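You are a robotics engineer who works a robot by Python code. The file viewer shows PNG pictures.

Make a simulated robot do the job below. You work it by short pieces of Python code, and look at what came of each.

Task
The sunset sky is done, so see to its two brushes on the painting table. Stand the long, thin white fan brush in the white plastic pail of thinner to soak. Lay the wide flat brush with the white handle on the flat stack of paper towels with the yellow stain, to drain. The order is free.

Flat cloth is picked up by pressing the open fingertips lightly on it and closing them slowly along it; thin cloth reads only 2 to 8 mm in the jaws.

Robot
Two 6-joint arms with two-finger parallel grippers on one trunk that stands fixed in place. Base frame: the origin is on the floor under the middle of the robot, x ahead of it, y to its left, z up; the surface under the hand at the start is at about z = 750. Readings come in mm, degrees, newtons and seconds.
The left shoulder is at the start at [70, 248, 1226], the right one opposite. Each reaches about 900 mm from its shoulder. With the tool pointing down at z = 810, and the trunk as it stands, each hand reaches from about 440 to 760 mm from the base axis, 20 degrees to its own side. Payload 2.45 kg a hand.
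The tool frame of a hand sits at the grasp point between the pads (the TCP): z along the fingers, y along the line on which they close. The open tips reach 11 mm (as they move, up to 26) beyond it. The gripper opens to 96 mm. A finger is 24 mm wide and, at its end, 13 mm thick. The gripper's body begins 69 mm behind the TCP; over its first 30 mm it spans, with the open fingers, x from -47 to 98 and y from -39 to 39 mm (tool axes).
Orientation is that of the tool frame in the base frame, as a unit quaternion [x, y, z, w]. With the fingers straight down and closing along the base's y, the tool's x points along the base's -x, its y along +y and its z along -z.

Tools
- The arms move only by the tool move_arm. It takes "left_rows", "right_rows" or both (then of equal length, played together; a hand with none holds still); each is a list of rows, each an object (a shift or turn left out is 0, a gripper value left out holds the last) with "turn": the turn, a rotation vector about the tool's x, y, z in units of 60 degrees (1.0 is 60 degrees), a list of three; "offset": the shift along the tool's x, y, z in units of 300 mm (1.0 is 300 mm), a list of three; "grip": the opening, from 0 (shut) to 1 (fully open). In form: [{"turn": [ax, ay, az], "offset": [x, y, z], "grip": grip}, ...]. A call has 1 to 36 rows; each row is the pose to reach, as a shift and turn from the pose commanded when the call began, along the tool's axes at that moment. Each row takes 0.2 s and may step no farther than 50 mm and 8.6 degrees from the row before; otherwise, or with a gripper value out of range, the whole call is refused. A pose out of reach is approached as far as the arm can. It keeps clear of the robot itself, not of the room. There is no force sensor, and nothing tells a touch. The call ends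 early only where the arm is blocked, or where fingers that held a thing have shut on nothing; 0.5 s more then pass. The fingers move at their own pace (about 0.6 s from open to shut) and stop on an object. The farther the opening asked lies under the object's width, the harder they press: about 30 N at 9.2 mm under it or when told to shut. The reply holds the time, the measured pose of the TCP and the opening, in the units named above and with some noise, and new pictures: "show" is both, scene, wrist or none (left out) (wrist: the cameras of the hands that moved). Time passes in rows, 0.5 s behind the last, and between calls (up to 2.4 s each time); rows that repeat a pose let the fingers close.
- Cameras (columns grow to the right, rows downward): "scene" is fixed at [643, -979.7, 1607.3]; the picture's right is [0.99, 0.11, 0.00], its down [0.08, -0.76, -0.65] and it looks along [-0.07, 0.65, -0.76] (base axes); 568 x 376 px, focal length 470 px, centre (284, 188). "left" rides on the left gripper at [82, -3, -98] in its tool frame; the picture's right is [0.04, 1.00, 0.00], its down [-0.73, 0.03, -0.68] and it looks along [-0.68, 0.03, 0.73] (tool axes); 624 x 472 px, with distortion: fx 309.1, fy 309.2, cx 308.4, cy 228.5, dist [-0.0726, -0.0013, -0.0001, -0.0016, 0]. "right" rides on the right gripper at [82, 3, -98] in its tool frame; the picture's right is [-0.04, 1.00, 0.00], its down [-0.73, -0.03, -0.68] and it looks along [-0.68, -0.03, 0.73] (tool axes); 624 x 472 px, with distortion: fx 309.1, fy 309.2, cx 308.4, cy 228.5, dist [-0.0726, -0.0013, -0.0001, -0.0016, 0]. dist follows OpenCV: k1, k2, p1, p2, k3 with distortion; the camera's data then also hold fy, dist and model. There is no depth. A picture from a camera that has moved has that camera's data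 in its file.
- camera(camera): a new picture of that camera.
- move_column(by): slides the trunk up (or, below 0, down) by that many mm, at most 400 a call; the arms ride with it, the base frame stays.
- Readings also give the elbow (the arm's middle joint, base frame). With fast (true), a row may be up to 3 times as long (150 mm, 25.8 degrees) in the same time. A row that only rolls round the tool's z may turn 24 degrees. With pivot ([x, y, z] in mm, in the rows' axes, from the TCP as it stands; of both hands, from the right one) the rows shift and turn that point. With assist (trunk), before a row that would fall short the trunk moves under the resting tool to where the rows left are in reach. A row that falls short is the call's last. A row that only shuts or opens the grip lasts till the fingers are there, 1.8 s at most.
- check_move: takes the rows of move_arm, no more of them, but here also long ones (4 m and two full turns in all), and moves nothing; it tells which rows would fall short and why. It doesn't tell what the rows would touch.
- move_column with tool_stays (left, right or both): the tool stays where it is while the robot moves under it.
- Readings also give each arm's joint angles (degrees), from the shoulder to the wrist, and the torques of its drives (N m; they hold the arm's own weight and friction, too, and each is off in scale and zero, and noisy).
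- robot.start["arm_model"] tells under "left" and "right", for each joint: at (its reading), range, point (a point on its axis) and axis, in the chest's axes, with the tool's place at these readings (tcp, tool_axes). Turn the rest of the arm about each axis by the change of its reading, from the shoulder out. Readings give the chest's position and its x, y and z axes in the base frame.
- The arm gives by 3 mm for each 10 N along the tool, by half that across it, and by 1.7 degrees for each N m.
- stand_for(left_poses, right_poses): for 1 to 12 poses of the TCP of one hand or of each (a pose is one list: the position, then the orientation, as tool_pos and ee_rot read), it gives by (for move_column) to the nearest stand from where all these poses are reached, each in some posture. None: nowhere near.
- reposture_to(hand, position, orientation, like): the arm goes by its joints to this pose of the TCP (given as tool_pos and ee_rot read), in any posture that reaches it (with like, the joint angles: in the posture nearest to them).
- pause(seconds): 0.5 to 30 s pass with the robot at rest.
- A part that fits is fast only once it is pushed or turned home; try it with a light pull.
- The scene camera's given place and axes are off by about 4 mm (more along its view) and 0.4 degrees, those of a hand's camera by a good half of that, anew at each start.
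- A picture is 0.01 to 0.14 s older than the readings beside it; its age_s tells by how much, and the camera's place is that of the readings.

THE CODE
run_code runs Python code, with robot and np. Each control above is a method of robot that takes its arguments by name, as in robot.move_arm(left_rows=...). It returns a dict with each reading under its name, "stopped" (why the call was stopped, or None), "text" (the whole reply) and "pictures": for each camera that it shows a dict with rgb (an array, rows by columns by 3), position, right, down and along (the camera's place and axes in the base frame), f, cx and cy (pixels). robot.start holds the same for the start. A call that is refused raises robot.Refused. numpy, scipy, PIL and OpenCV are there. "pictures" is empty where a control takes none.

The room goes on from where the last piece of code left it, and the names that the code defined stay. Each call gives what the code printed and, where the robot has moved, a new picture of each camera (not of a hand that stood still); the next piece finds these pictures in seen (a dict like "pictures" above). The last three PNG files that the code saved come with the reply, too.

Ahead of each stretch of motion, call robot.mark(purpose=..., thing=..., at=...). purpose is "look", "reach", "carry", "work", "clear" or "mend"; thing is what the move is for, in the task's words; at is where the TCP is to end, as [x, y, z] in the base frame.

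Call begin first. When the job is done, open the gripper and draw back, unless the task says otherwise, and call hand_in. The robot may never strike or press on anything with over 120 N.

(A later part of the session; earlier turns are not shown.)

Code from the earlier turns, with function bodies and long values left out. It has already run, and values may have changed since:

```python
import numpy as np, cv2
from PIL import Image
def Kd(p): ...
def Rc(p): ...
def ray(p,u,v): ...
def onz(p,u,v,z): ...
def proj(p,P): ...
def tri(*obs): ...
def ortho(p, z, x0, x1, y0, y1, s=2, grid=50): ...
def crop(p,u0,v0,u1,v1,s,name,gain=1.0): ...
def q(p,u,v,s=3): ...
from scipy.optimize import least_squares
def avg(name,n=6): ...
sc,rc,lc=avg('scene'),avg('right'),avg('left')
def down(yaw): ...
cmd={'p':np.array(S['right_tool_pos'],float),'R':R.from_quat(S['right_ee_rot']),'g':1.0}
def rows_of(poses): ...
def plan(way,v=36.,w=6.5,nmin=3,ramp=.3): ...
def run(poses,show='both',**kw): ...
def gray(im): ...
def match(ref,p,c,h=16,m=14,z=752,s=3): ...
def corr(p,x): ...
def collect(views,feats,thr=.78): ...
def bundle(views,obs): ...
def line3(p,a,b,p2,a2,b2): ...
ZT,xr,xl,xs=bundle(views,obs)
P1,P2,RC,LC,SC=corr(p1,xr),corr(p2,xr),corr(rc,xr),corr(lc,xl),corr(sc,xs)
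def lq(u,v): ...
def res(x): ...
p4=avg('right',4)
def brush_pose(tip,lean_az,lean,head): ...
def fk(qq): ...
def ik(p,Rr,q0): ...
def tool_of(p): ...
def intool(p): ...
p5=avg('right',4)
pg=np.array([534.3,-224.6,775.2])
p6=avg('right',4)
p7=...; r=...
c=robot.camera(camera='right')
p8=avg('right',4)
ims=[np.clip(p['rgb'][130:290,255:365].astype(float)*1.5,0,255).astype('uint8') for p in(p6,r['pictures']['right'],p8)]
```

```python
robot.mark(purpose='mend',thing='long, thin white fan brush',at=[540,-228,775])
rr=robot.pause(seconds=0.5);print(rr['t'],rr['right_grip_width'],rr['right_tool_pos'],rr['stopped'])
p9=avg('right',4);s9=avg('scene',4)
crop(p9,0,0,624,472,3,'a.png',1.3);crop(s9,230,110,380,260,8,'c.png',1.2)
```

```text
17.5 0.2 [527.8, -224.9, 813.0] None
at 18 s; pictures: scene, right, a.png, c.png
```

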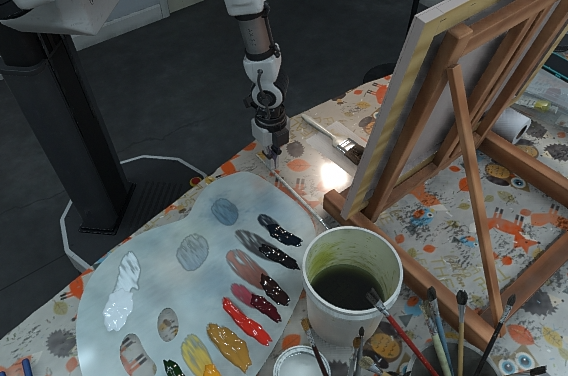

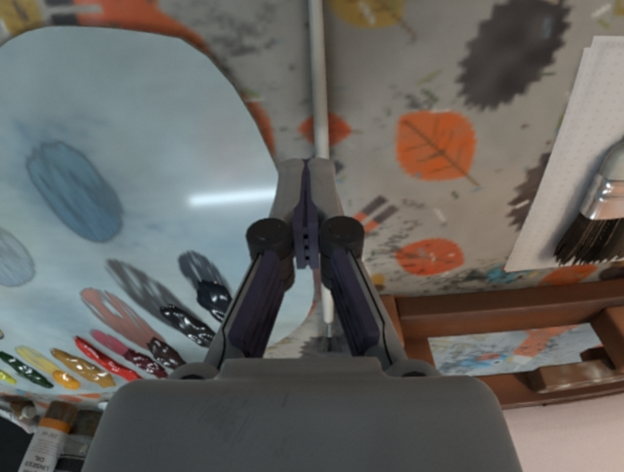

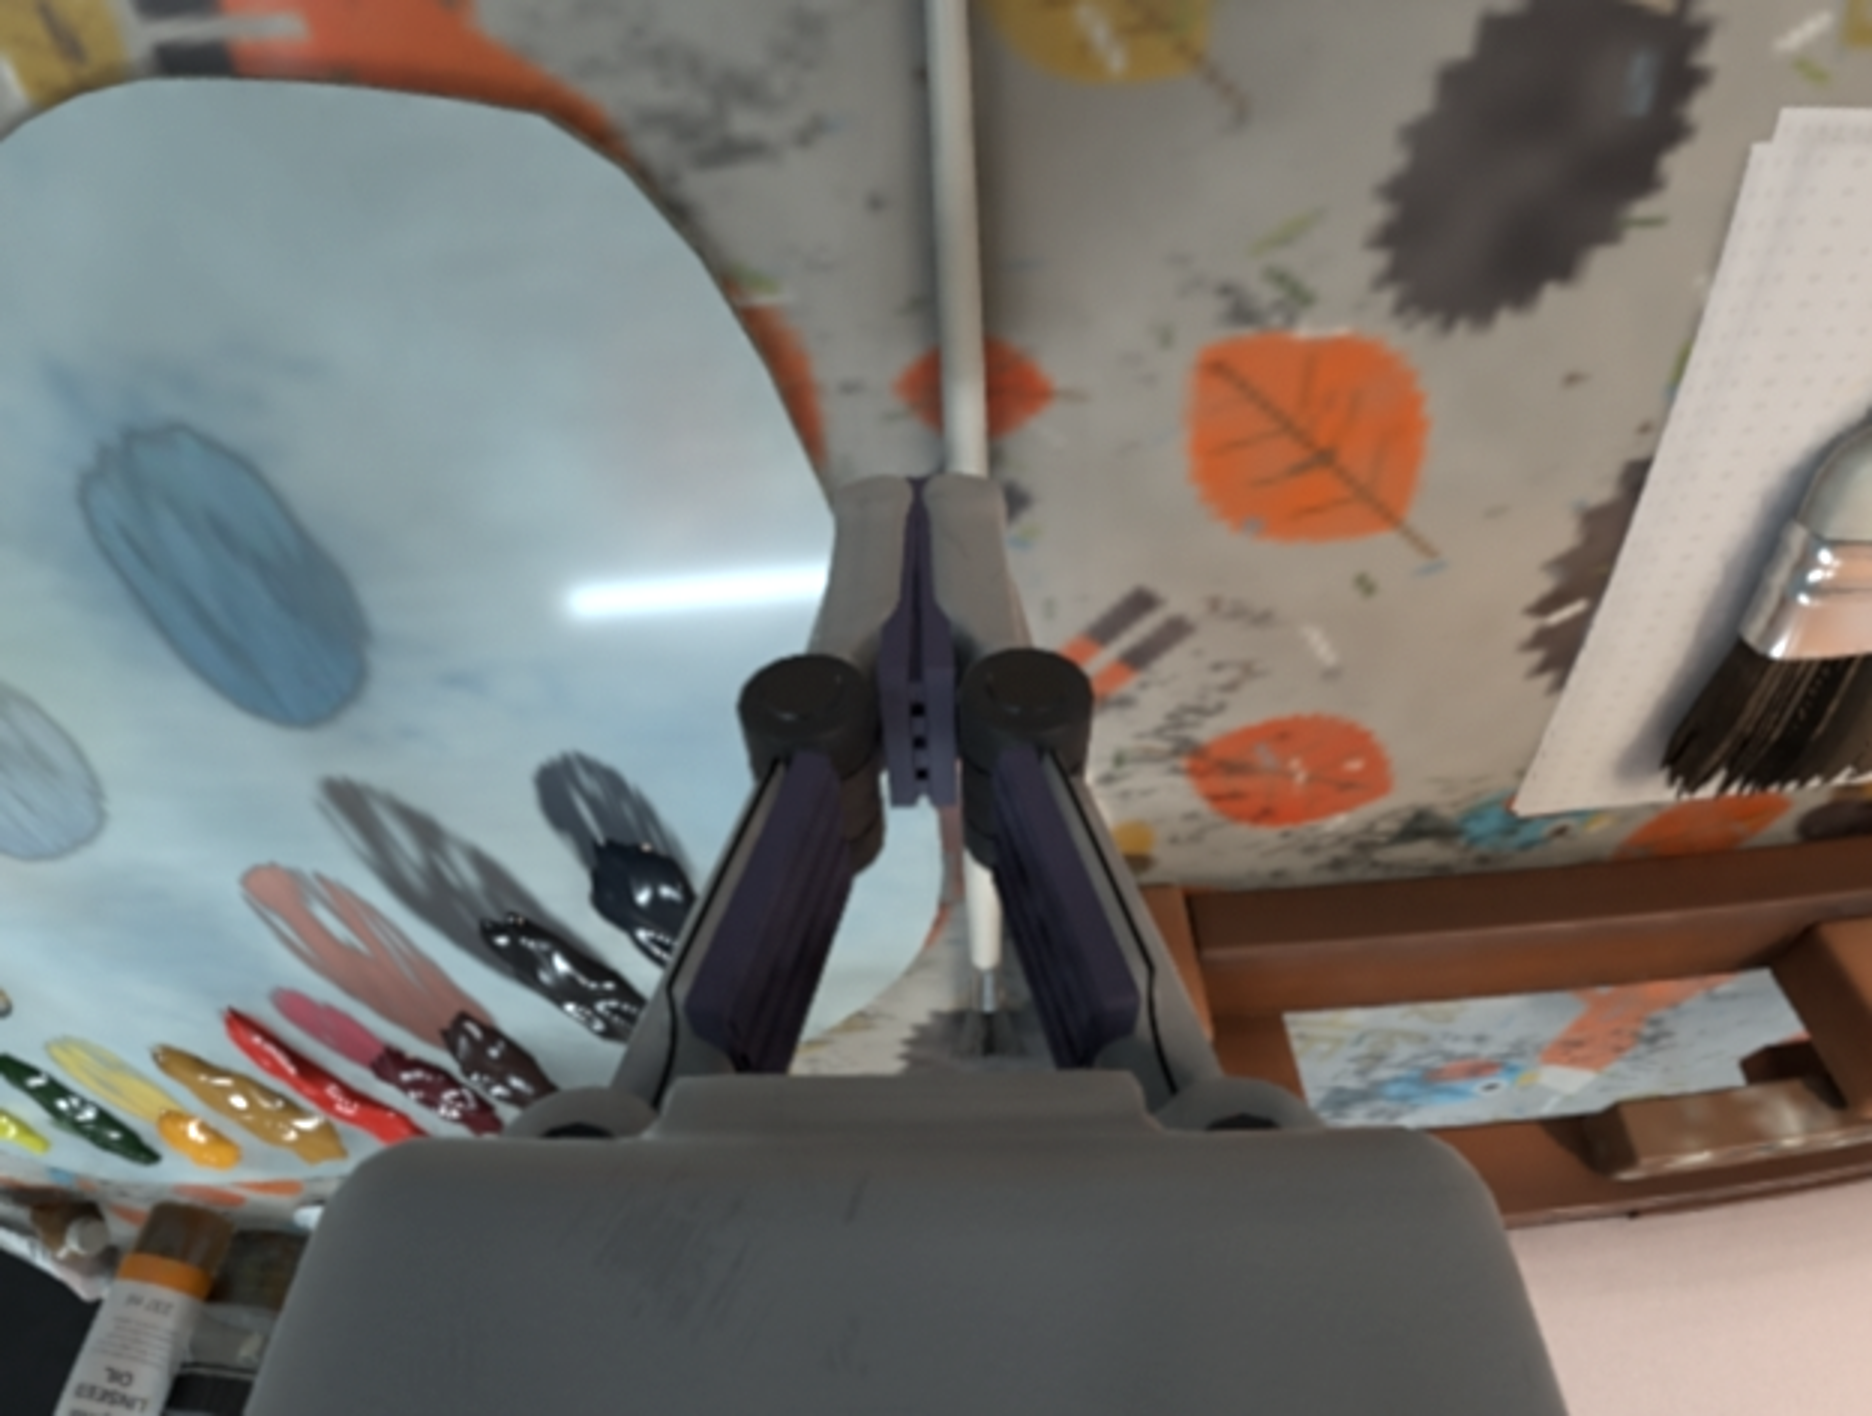

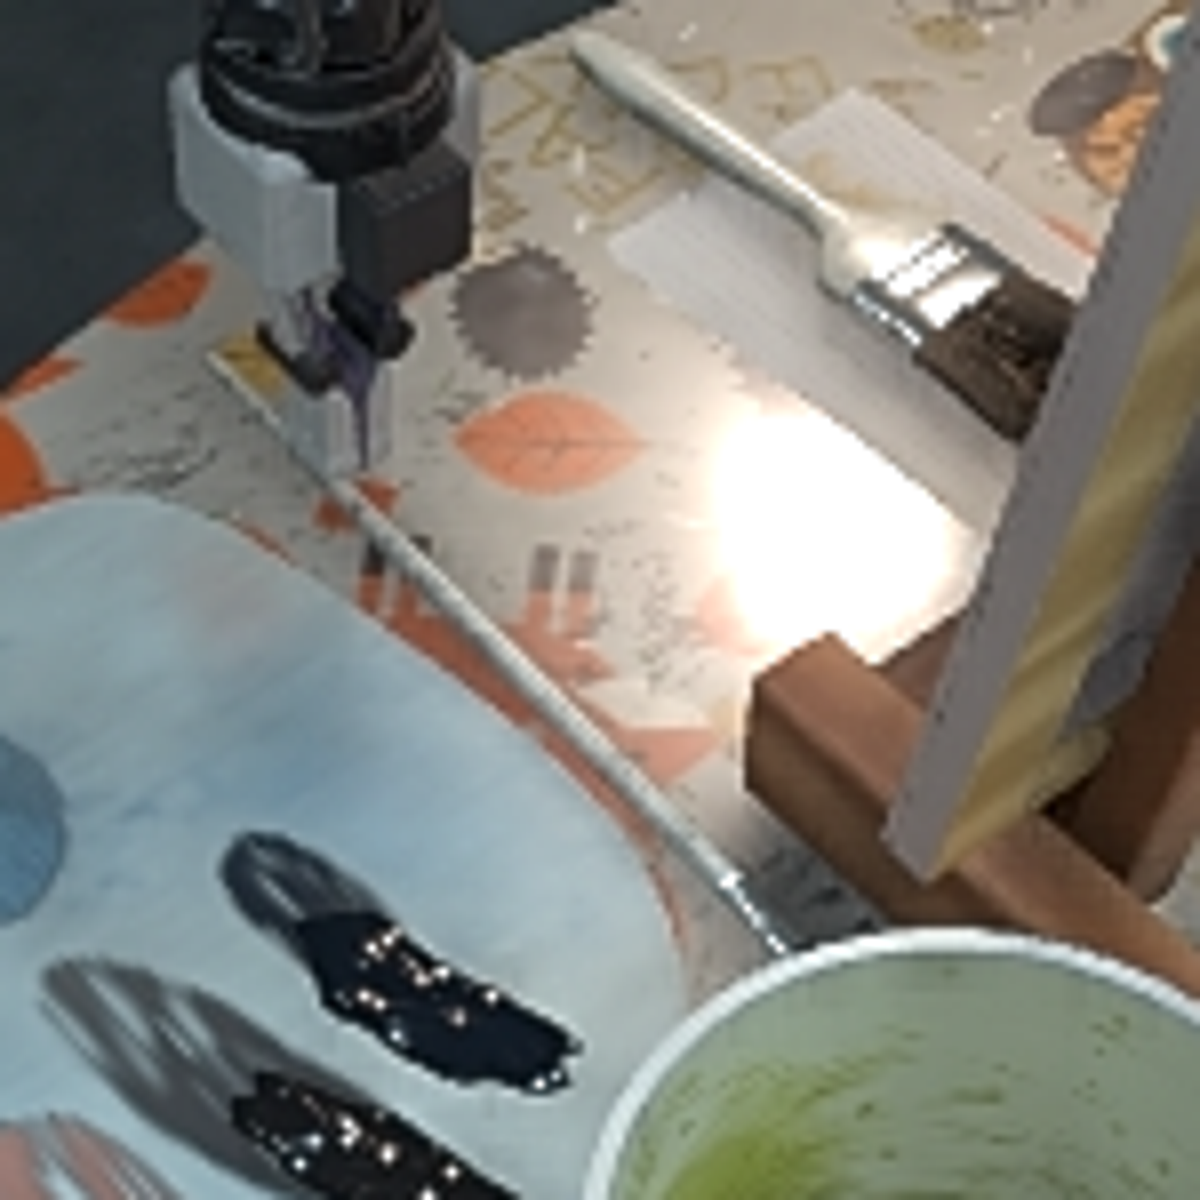

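```python
P9=corr(p9,xr);t9,R9=tool_of(p9)
A2=onz(*q(P9,948,20),752.5);B2=onz(*q(P9,987,960),754.5);d2=(B2-A2)/np.linalg.norm(B2-A2)
tip2=onz(*q(P9,989,1054),753);yaw=np.degrees(np.arctan2(d2[1],d2[0]))
G=A2+d2*((tip2-A2)@d2-232);print(A2,B2,tip2,yaw,G,t9,cmd['p'])
n2=np.array([d2[1],-d2[0],0])
for uv in((790,400),(830,500)):
    P=onz(*q(P9,*uv),752);print('palette edge: along %.0f, gap %.1f'%((P-G)@d2,(P-G)@n2))
Gc=G[:2]+(cmd['p']-t9)[:2];print(Gc)
robot.mark(purpose='mend',thing='long, thin white fan brush',at=[float(G[0]),float(G[1]),776])
ps=plan([([*Gc,798],down(yaw),.2),([*Gc,775.6],down(yaw),.2)],v=11)
r=run([(p,Rr,.2) for p,Rr,g in ps])
p10=avg('right',4);crop(p10,190,0,430,380,4,'a.png',1.4)
```

```text
[ 489.4 -174.9  752.5] [ 655.7 -353.3  754.5] [ 702.  -403.6  753. ] -47.01058767917285 [ 544.2 -233.6  753.2] [ 527.4 -226.1  812.5] [ 530. -226.  812.]
palette edge: along -24, gap 31.5
palette edge: along -2, gap 27.1
[ 546.7 -233.5]
7 rows; pos [545.4, -233.7, 776.4] err [-1.3 -0.2  0.8] rot err [-0.1 -0.2 -0. ] grip 18.6
q [103.3, -2.2, 0.0, 90.7, 2.1, -12.1, 47.0] tau [21.59, 0.42, 0.97, -2.55, 0.02, 0.11, 0.05] chest [5.4, -0.1, 1226.1] elbow [446.3, -231.8, 1280.8]
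at 19 s; pictures: scene, right, a.png
```

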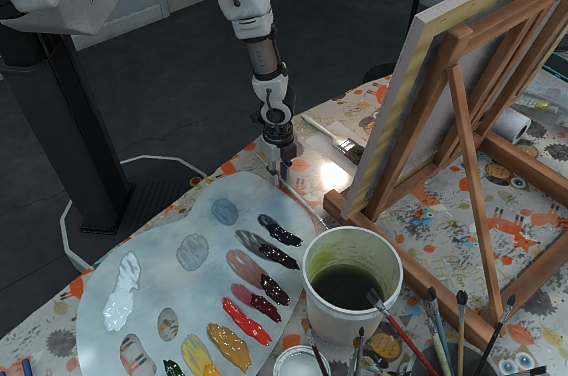

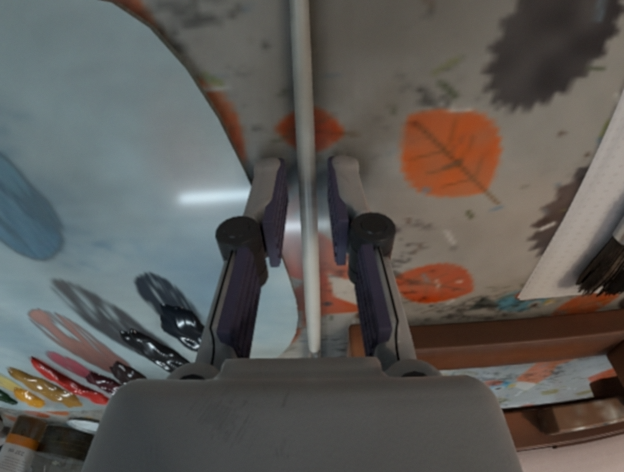

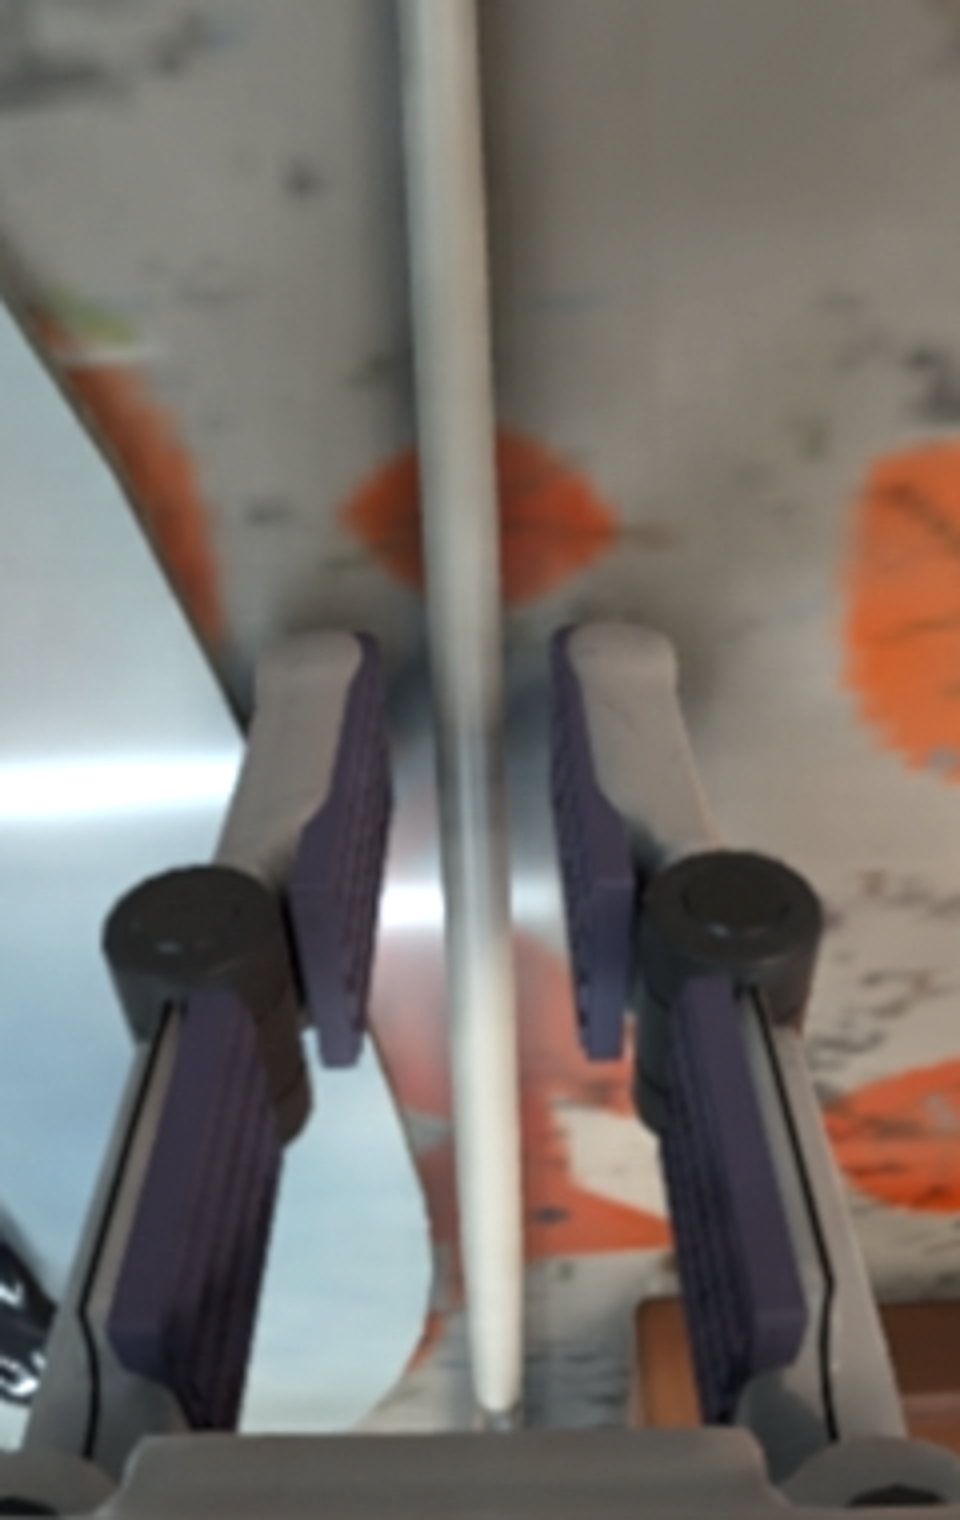

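```python
def match2(ref,p,c,h=9,m=6,z=748,s=5):
    def g(im):
        a=im.astype('f');a=a[...,1]*.5+a[...,2]*.5
        return cv2.GaussianBlur(a,(0,0),3)-cv2.GaussianBlur(a,(0,0),18)
    A_=g(ortho(ref,z,c[0]-h-m,c[0]+h+m,c[1]-h-m,c[1]+h+m,s,0))[m*s:-m*s,m*s:-m*s]
    B_=g(ortho(p,z,c[0]-h-m,c[0]+h+m,c[1]-h-m,c[1]+h+m,s,0))
    M=cv2.matchTemplate(B_,A_,cv2.TM_CCOEFF_NORMED);_,mx,_,l=cv2.minMaxLoc(M)
    return mx,proj(p,[c[0]+l[0]/s-m,c[1]-(l[1]/s-m),z])[0]
names=['p4','p1','p2','p3','p5','p6','p9','p10'];raw=[globals()[n] for n in names];V=[corr(p,xr) for p in raw]
F=[(498,-202),(480,-222),(515,-152),(505,-165),(562,-163),(560,-180),(583,-180),(590,-197),(572,-195),(616,-141),(590,-125),(575,-110),(555,-130),(570,-145),(592,-232),(602,-238),(503,-226),(582,-100),(535,-203),(525,-217),(585,-85)]
ob=[]
for c in F:
    o=[]
    for j,p in enumerate(V):
        mx,uv=match2(V[0],p,c)
        if mx>.9 and 15<uv[0]<610 and uv[1]>15:o.append((j,uv))
    if len(o)>2: ob.append((c,o))
print([sum(j==k for _,o in ob for j,_ in o) for k in range(8)])
def res(x):
    ps=[corr(p,x[1:7]+x[7+6*j:13+6*j]) for j,p in enumerate(raw)];out=[]
    for i,(c,o) in enumerate(ob):
        for j,uv in o: out+=list((proj(ps[j],[*x[55+2*i:57+2*i],x[0]])[0]-uv)/.3)
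    return out+list((x[1:7]-xr)/[1.5,1.5,1.5,.15,.15,.15])+list(x[7:55]/np.tile([.8,.8,.8,.12,.12,.12],8))
f=least_squares(res,np.r_[748,xr,np.zeros(48),np.ravel([c for c,_ in ob])],loss='soft_l1');x=f.x
print('z',x[0],x[1:7],np.std(f.fun))
for j,n in enumerate(names):
    p=corr(raw[j],x[1:7]+x[7+6*j:13+6*j]);print(n,'camera above cloth %.2f'%(p['position'][2]-x[0]))
T=corr(intool(p4),x[1:7])
for w,a,b in((96,(560,541),(1278,520)),(53.6,(726,487),(1106,479)),(39.3,(782,482),(1055,473)),(19.6,(850,477),(986,475))):
    _,d1=ray(*q(T,*a));_,d2_=ray(*q(T,*b));print(w,'pad end below camera',w/(d2_[1]/d2_[2]-d1[1]/d1[2]))
ims=[np.clip(p['rgb'][148:208,282:332].astype(float)*2,0,255).astype('uint8') for p in(p6,p8)]
Image.fromarray(np.hstack(ims)).resize((1600,960),Image.BICUBIC).save('a.png')
```

```text
[13, 8, 4, 8, 12, 12, 12, 12]
z 748.5163446322354 [ 0.   0.1  2.2  0.1  0.  -0.2] 3.0719610873294445
p4 camera above cloth 152.95
p1 camera above cloth 218.04
p2 camera above cloth 124.94
p3 camera above cloth 145.14
p5 camera above cloth 123.10
p6 camera above cloth 122.98
p9 camera above cloth 160.69
p10 camera above cloth 123.39
96 pad end below camera 103.92903622415577
53.6 pad end below camera 114.87890747796011
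39.3 pad end below camera 117.84647046386715
19.6 pad end below camera 118.34392272806232
at 19 s; pictures: a.png
```

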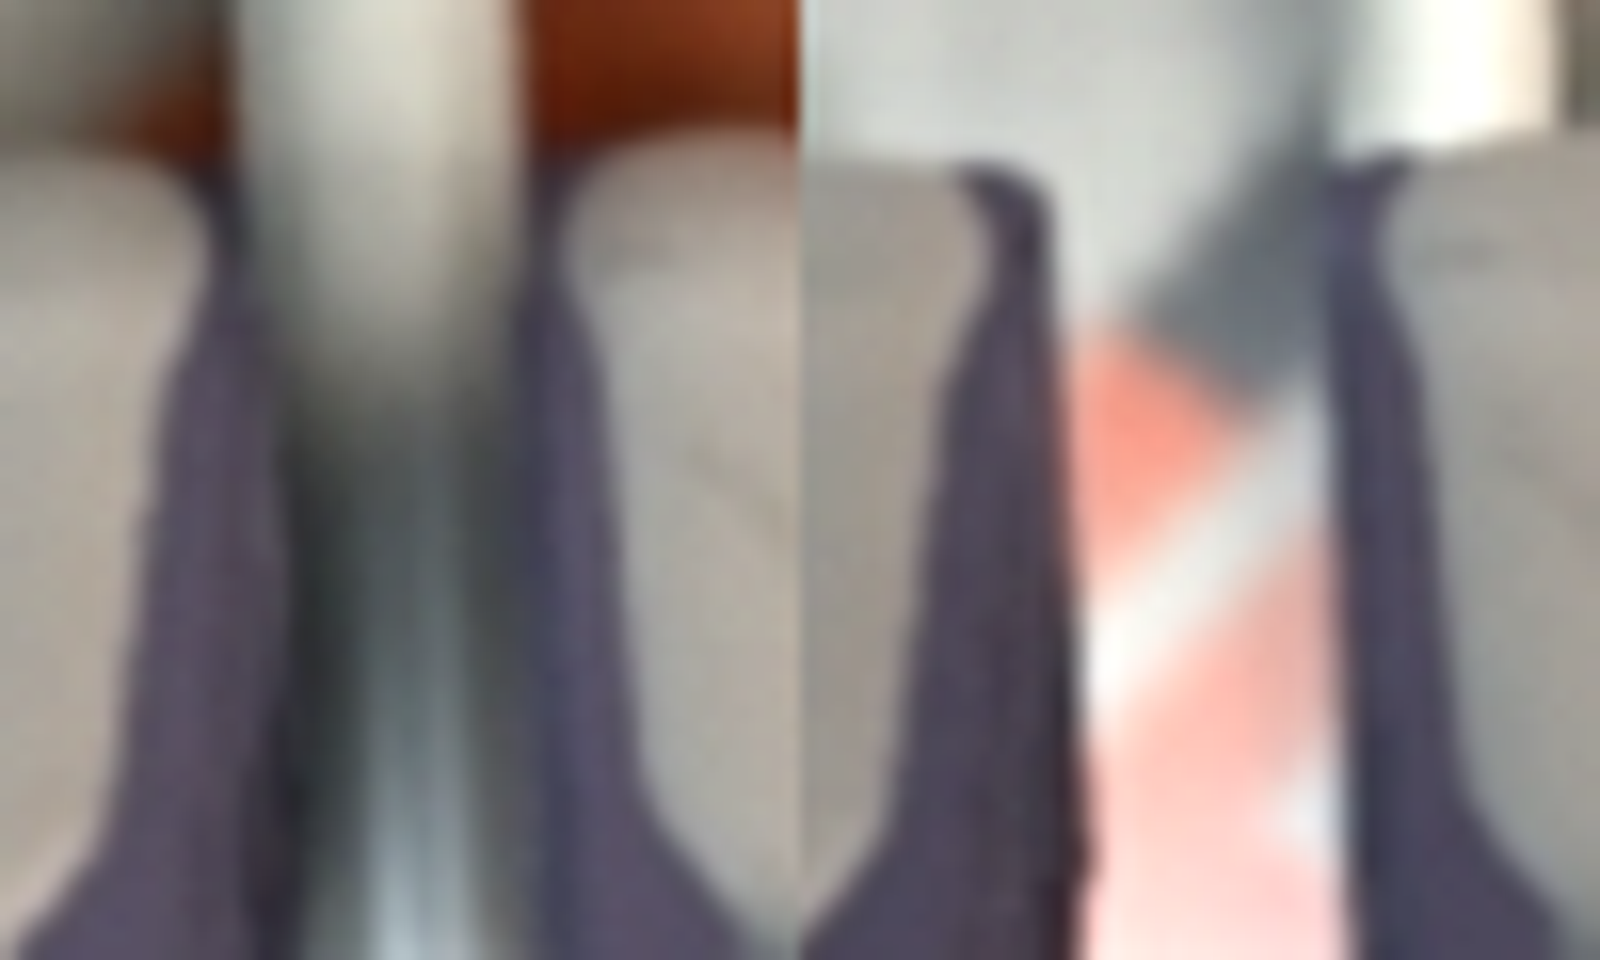

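```python
r=run([(cmd['p'],cmd['R'],0.0)]);print(r['t']);fr=[r['pictures']['right']]
for i in range(3):
    rr=robot.pause(seconds=0.5);print(rr['t'],rr['right_grip_width'],rr['right_tool_pos'],rr['right_joint torques'][0]);fr.append(avg('right',2))
ims=[np.clip(p['rgb'][100:370,265:355].astype(float)*1.5,0,255).astype('uint8') for p in fr]
Image.fromarray(np.hstack(ims)).resize((360*5,270*5),Image.BICUBIC).save('a.png')
```

```text
1 rows; pos [545.4, -233.7, 776.6] err [-1.3 -0.2  1. ] rot err [-0.1 -0.2 -0. ] grip 8.1
q [103.3, -2.2, 0.0, 90.6, 2.1, -12.2, 47.0] tau [21.01, 0.64, 0.9, -2.94, 0.04, 0.0, 0.04] chest [5.4, -0.0, 1226.1] elbow [443.6, -234.6, 1281.8]
19.8
20.3 8.1 [545.4, -233.7, 776.6] 20.94
20.8 8.1 [545.4, -233.8, 776.6] 20.98
21.3 8.1 [545.4, -233.7, 776.6] 21.09
at 21 s; pictures: scene, right, a.png
```

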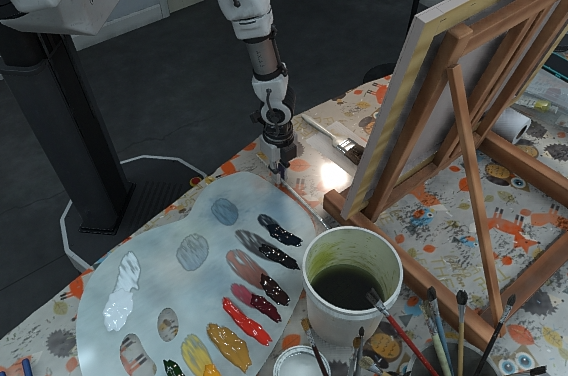

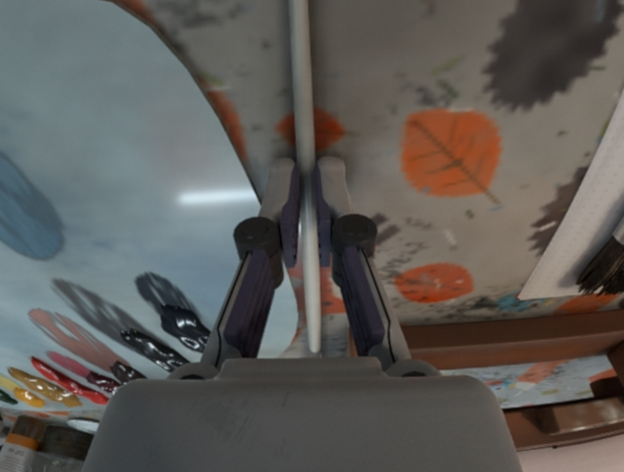

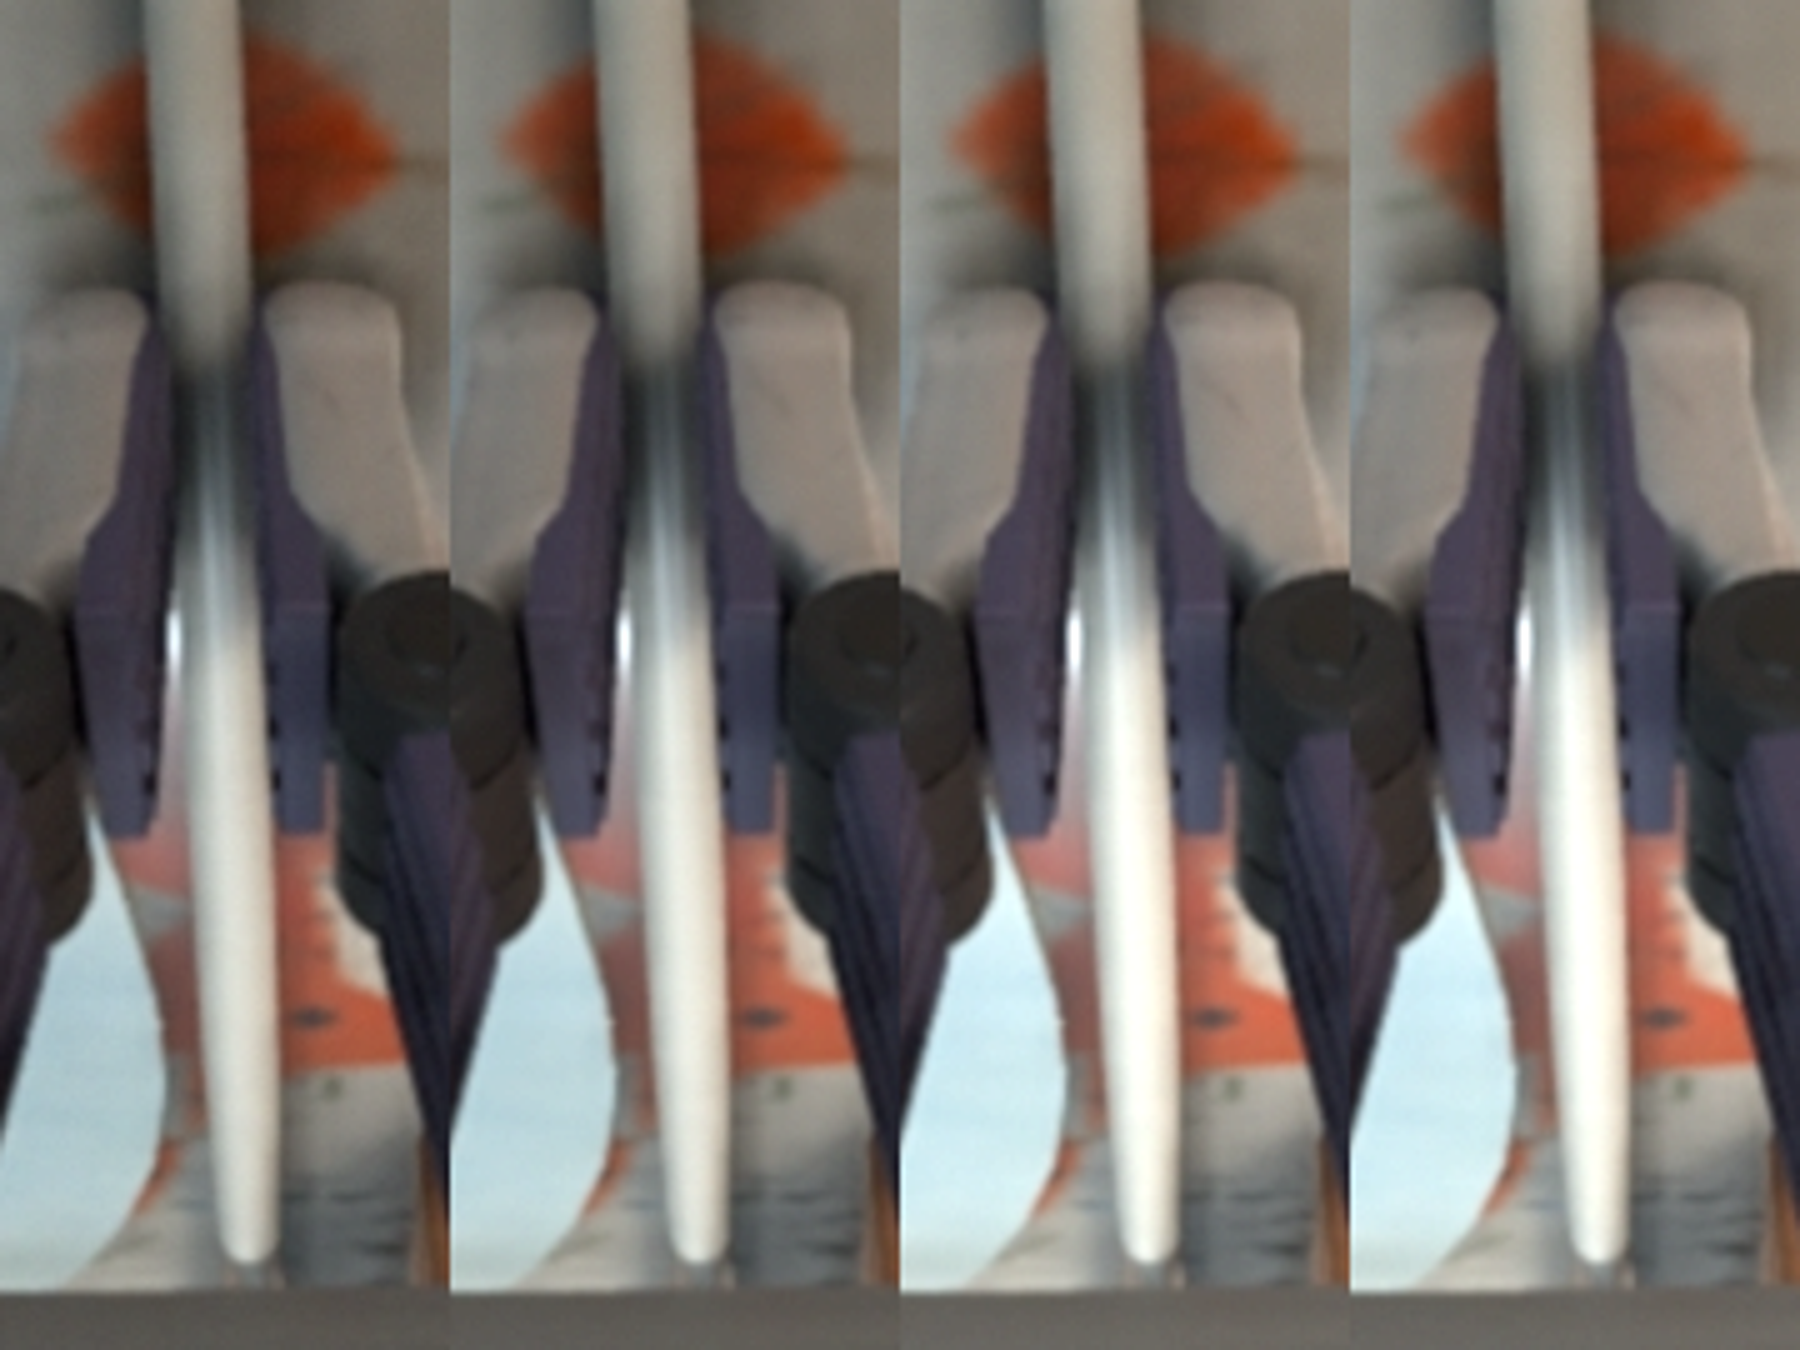

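```python
robot.mark(purpose='carry',thing='long, thin white fan brush',at=[648,-628,970])
r=run(plan([(cmd['p']+[0,0,32],cmd['R'],0)],v=10))
p11=avg('right',4);s11=avg('scene',4)
ims=[np.clip(p['rgb'][0:370,245:375].astype(float)*1.5,0,255).astype('uint8') for p in (fr[-1],p11)]
Image.fromarray(np.hstack(ims)).resize((260*4,370*4),Image.BICUBIC).save('a.png');crop(s11,230,110,380,260,8,'c.png',1.2)
```

```text
6 rows; pos [544.7, -231.9, 807.8] err [-2.   1.6  0.2] rot err [-0.  -0.1 -0. ] grip 8.1
q [108.0, -2.4, 0.0, 94.3, 3.0, -13.2, 46.3] tau [20.94, 0.7, 0.8, -2.99, -0.02, -0.05, 0.09] chest [5.3, -0.0, 1226.1] elbow [434.3, -234.8, 1314.1]
at 23 s; pictures: scene, right, a.png, c.png
```

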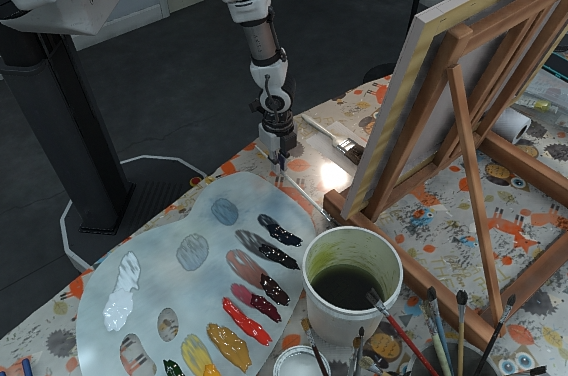

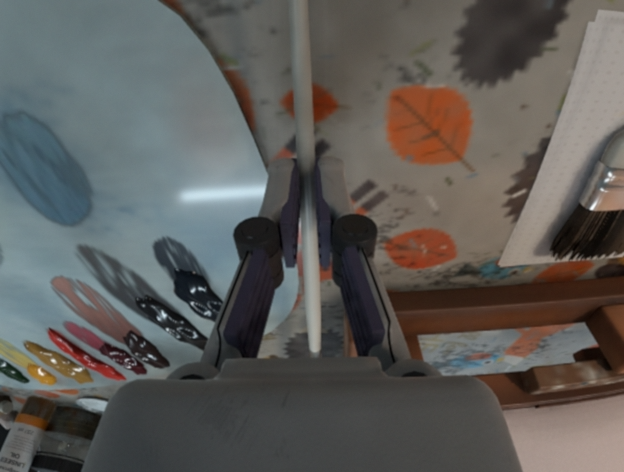

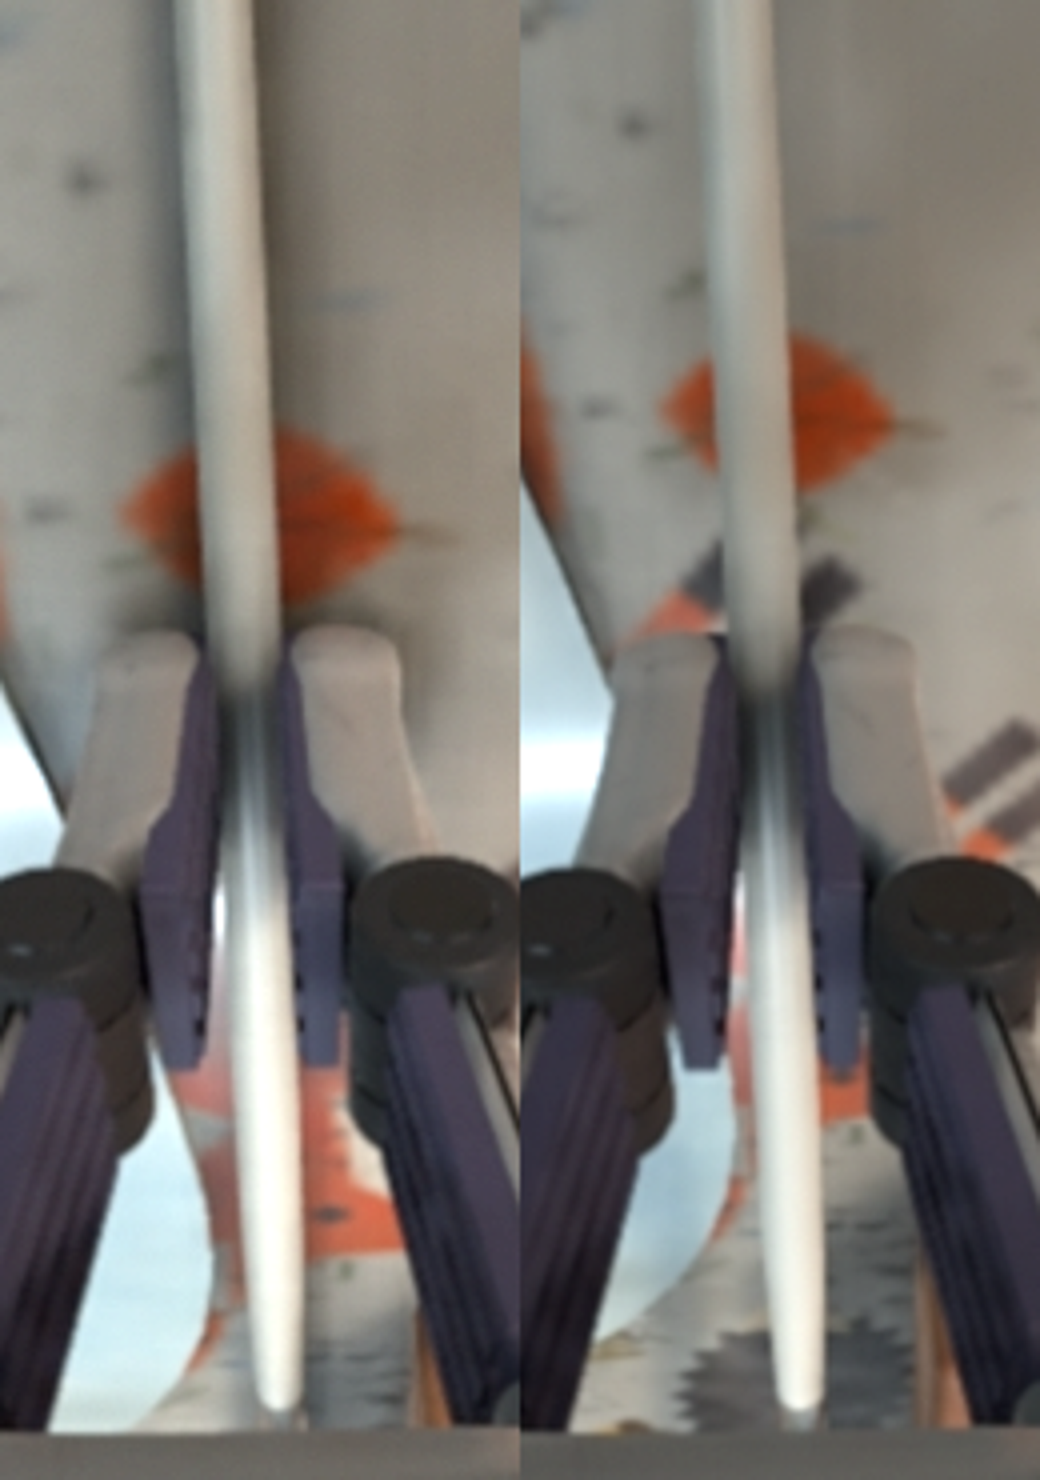

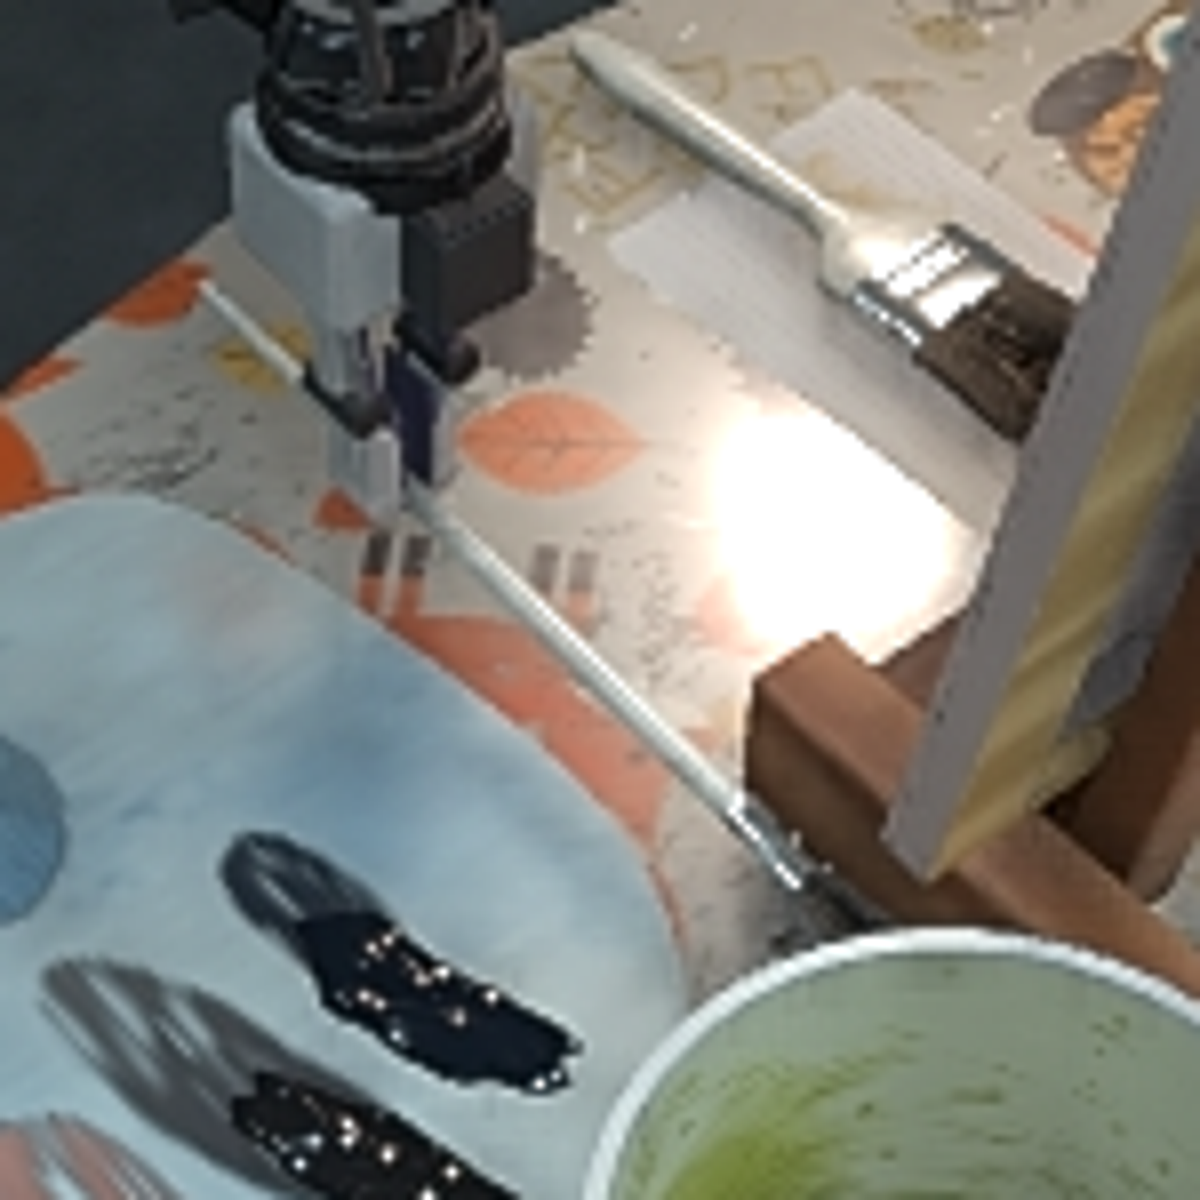

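```python
def sj(u,v): return (SC,260+u/6-.5,220+v/6-.5)
def rj(u,v): return (RC,60+u/7-.5,170+v/7-.5)
for n1,a in(('yellow',sj(268,598)),('orange',sj(582,705)),('black',sj(612,643)),('pale',sj(605,835)),('red',sj(655,425))):
    for n2_,b in(('orangeflat',rj(240,425)),('blacktip',rj(106,652)),('darkflat',rj(245,1225)),('pale',rj(720,965)),('red',rj(920,795))):
        X,e=tri(a,b)
        if e[0]<9: print(n1,n2_,X,e)
for z in(900,950,1000,1050): P=onz(*sj(268,598),z);print(P,(proj(RC,P)[0]-[60,170])*7)
print('can rim',tri(sj(250,905),q(RC,478,535)))
print('canvas corner',tri((SC,240+803/8-.5,110+835/8-.5),(RC,320+278/7-.5,30+1125/7-.5),q(P1,481,1041)))
crop(rc,20,100,220,300,8,'a.png',1.5)
```

```text
black darkflat [ 708.1 -747.9 1107.7] [6.2, 6.2]
red pale [ 719.  -676.6 1051.1] [0.7, 0.7]
red red [ 725.4 -651.2 1004.9] [0.6, 0.6]
[ 638.  -655.7  900. ] [915.5 162.8]
[ 638.4 -678.6  950. ] [737.7 313.5]
[ 638.7 -701.6 1000. ] [532.4 489.8]
[ 639.1 -724.5 1050. ] [295.1 696.8]
can rim (array([ 638.5, -722. ,  855.1]), [2.0, 2.0])
canvas corner (array([ 691.5, -385.7,  829.1]), [0.5, 0.8, 1.0])
at 23 s; pictures: a.png
```

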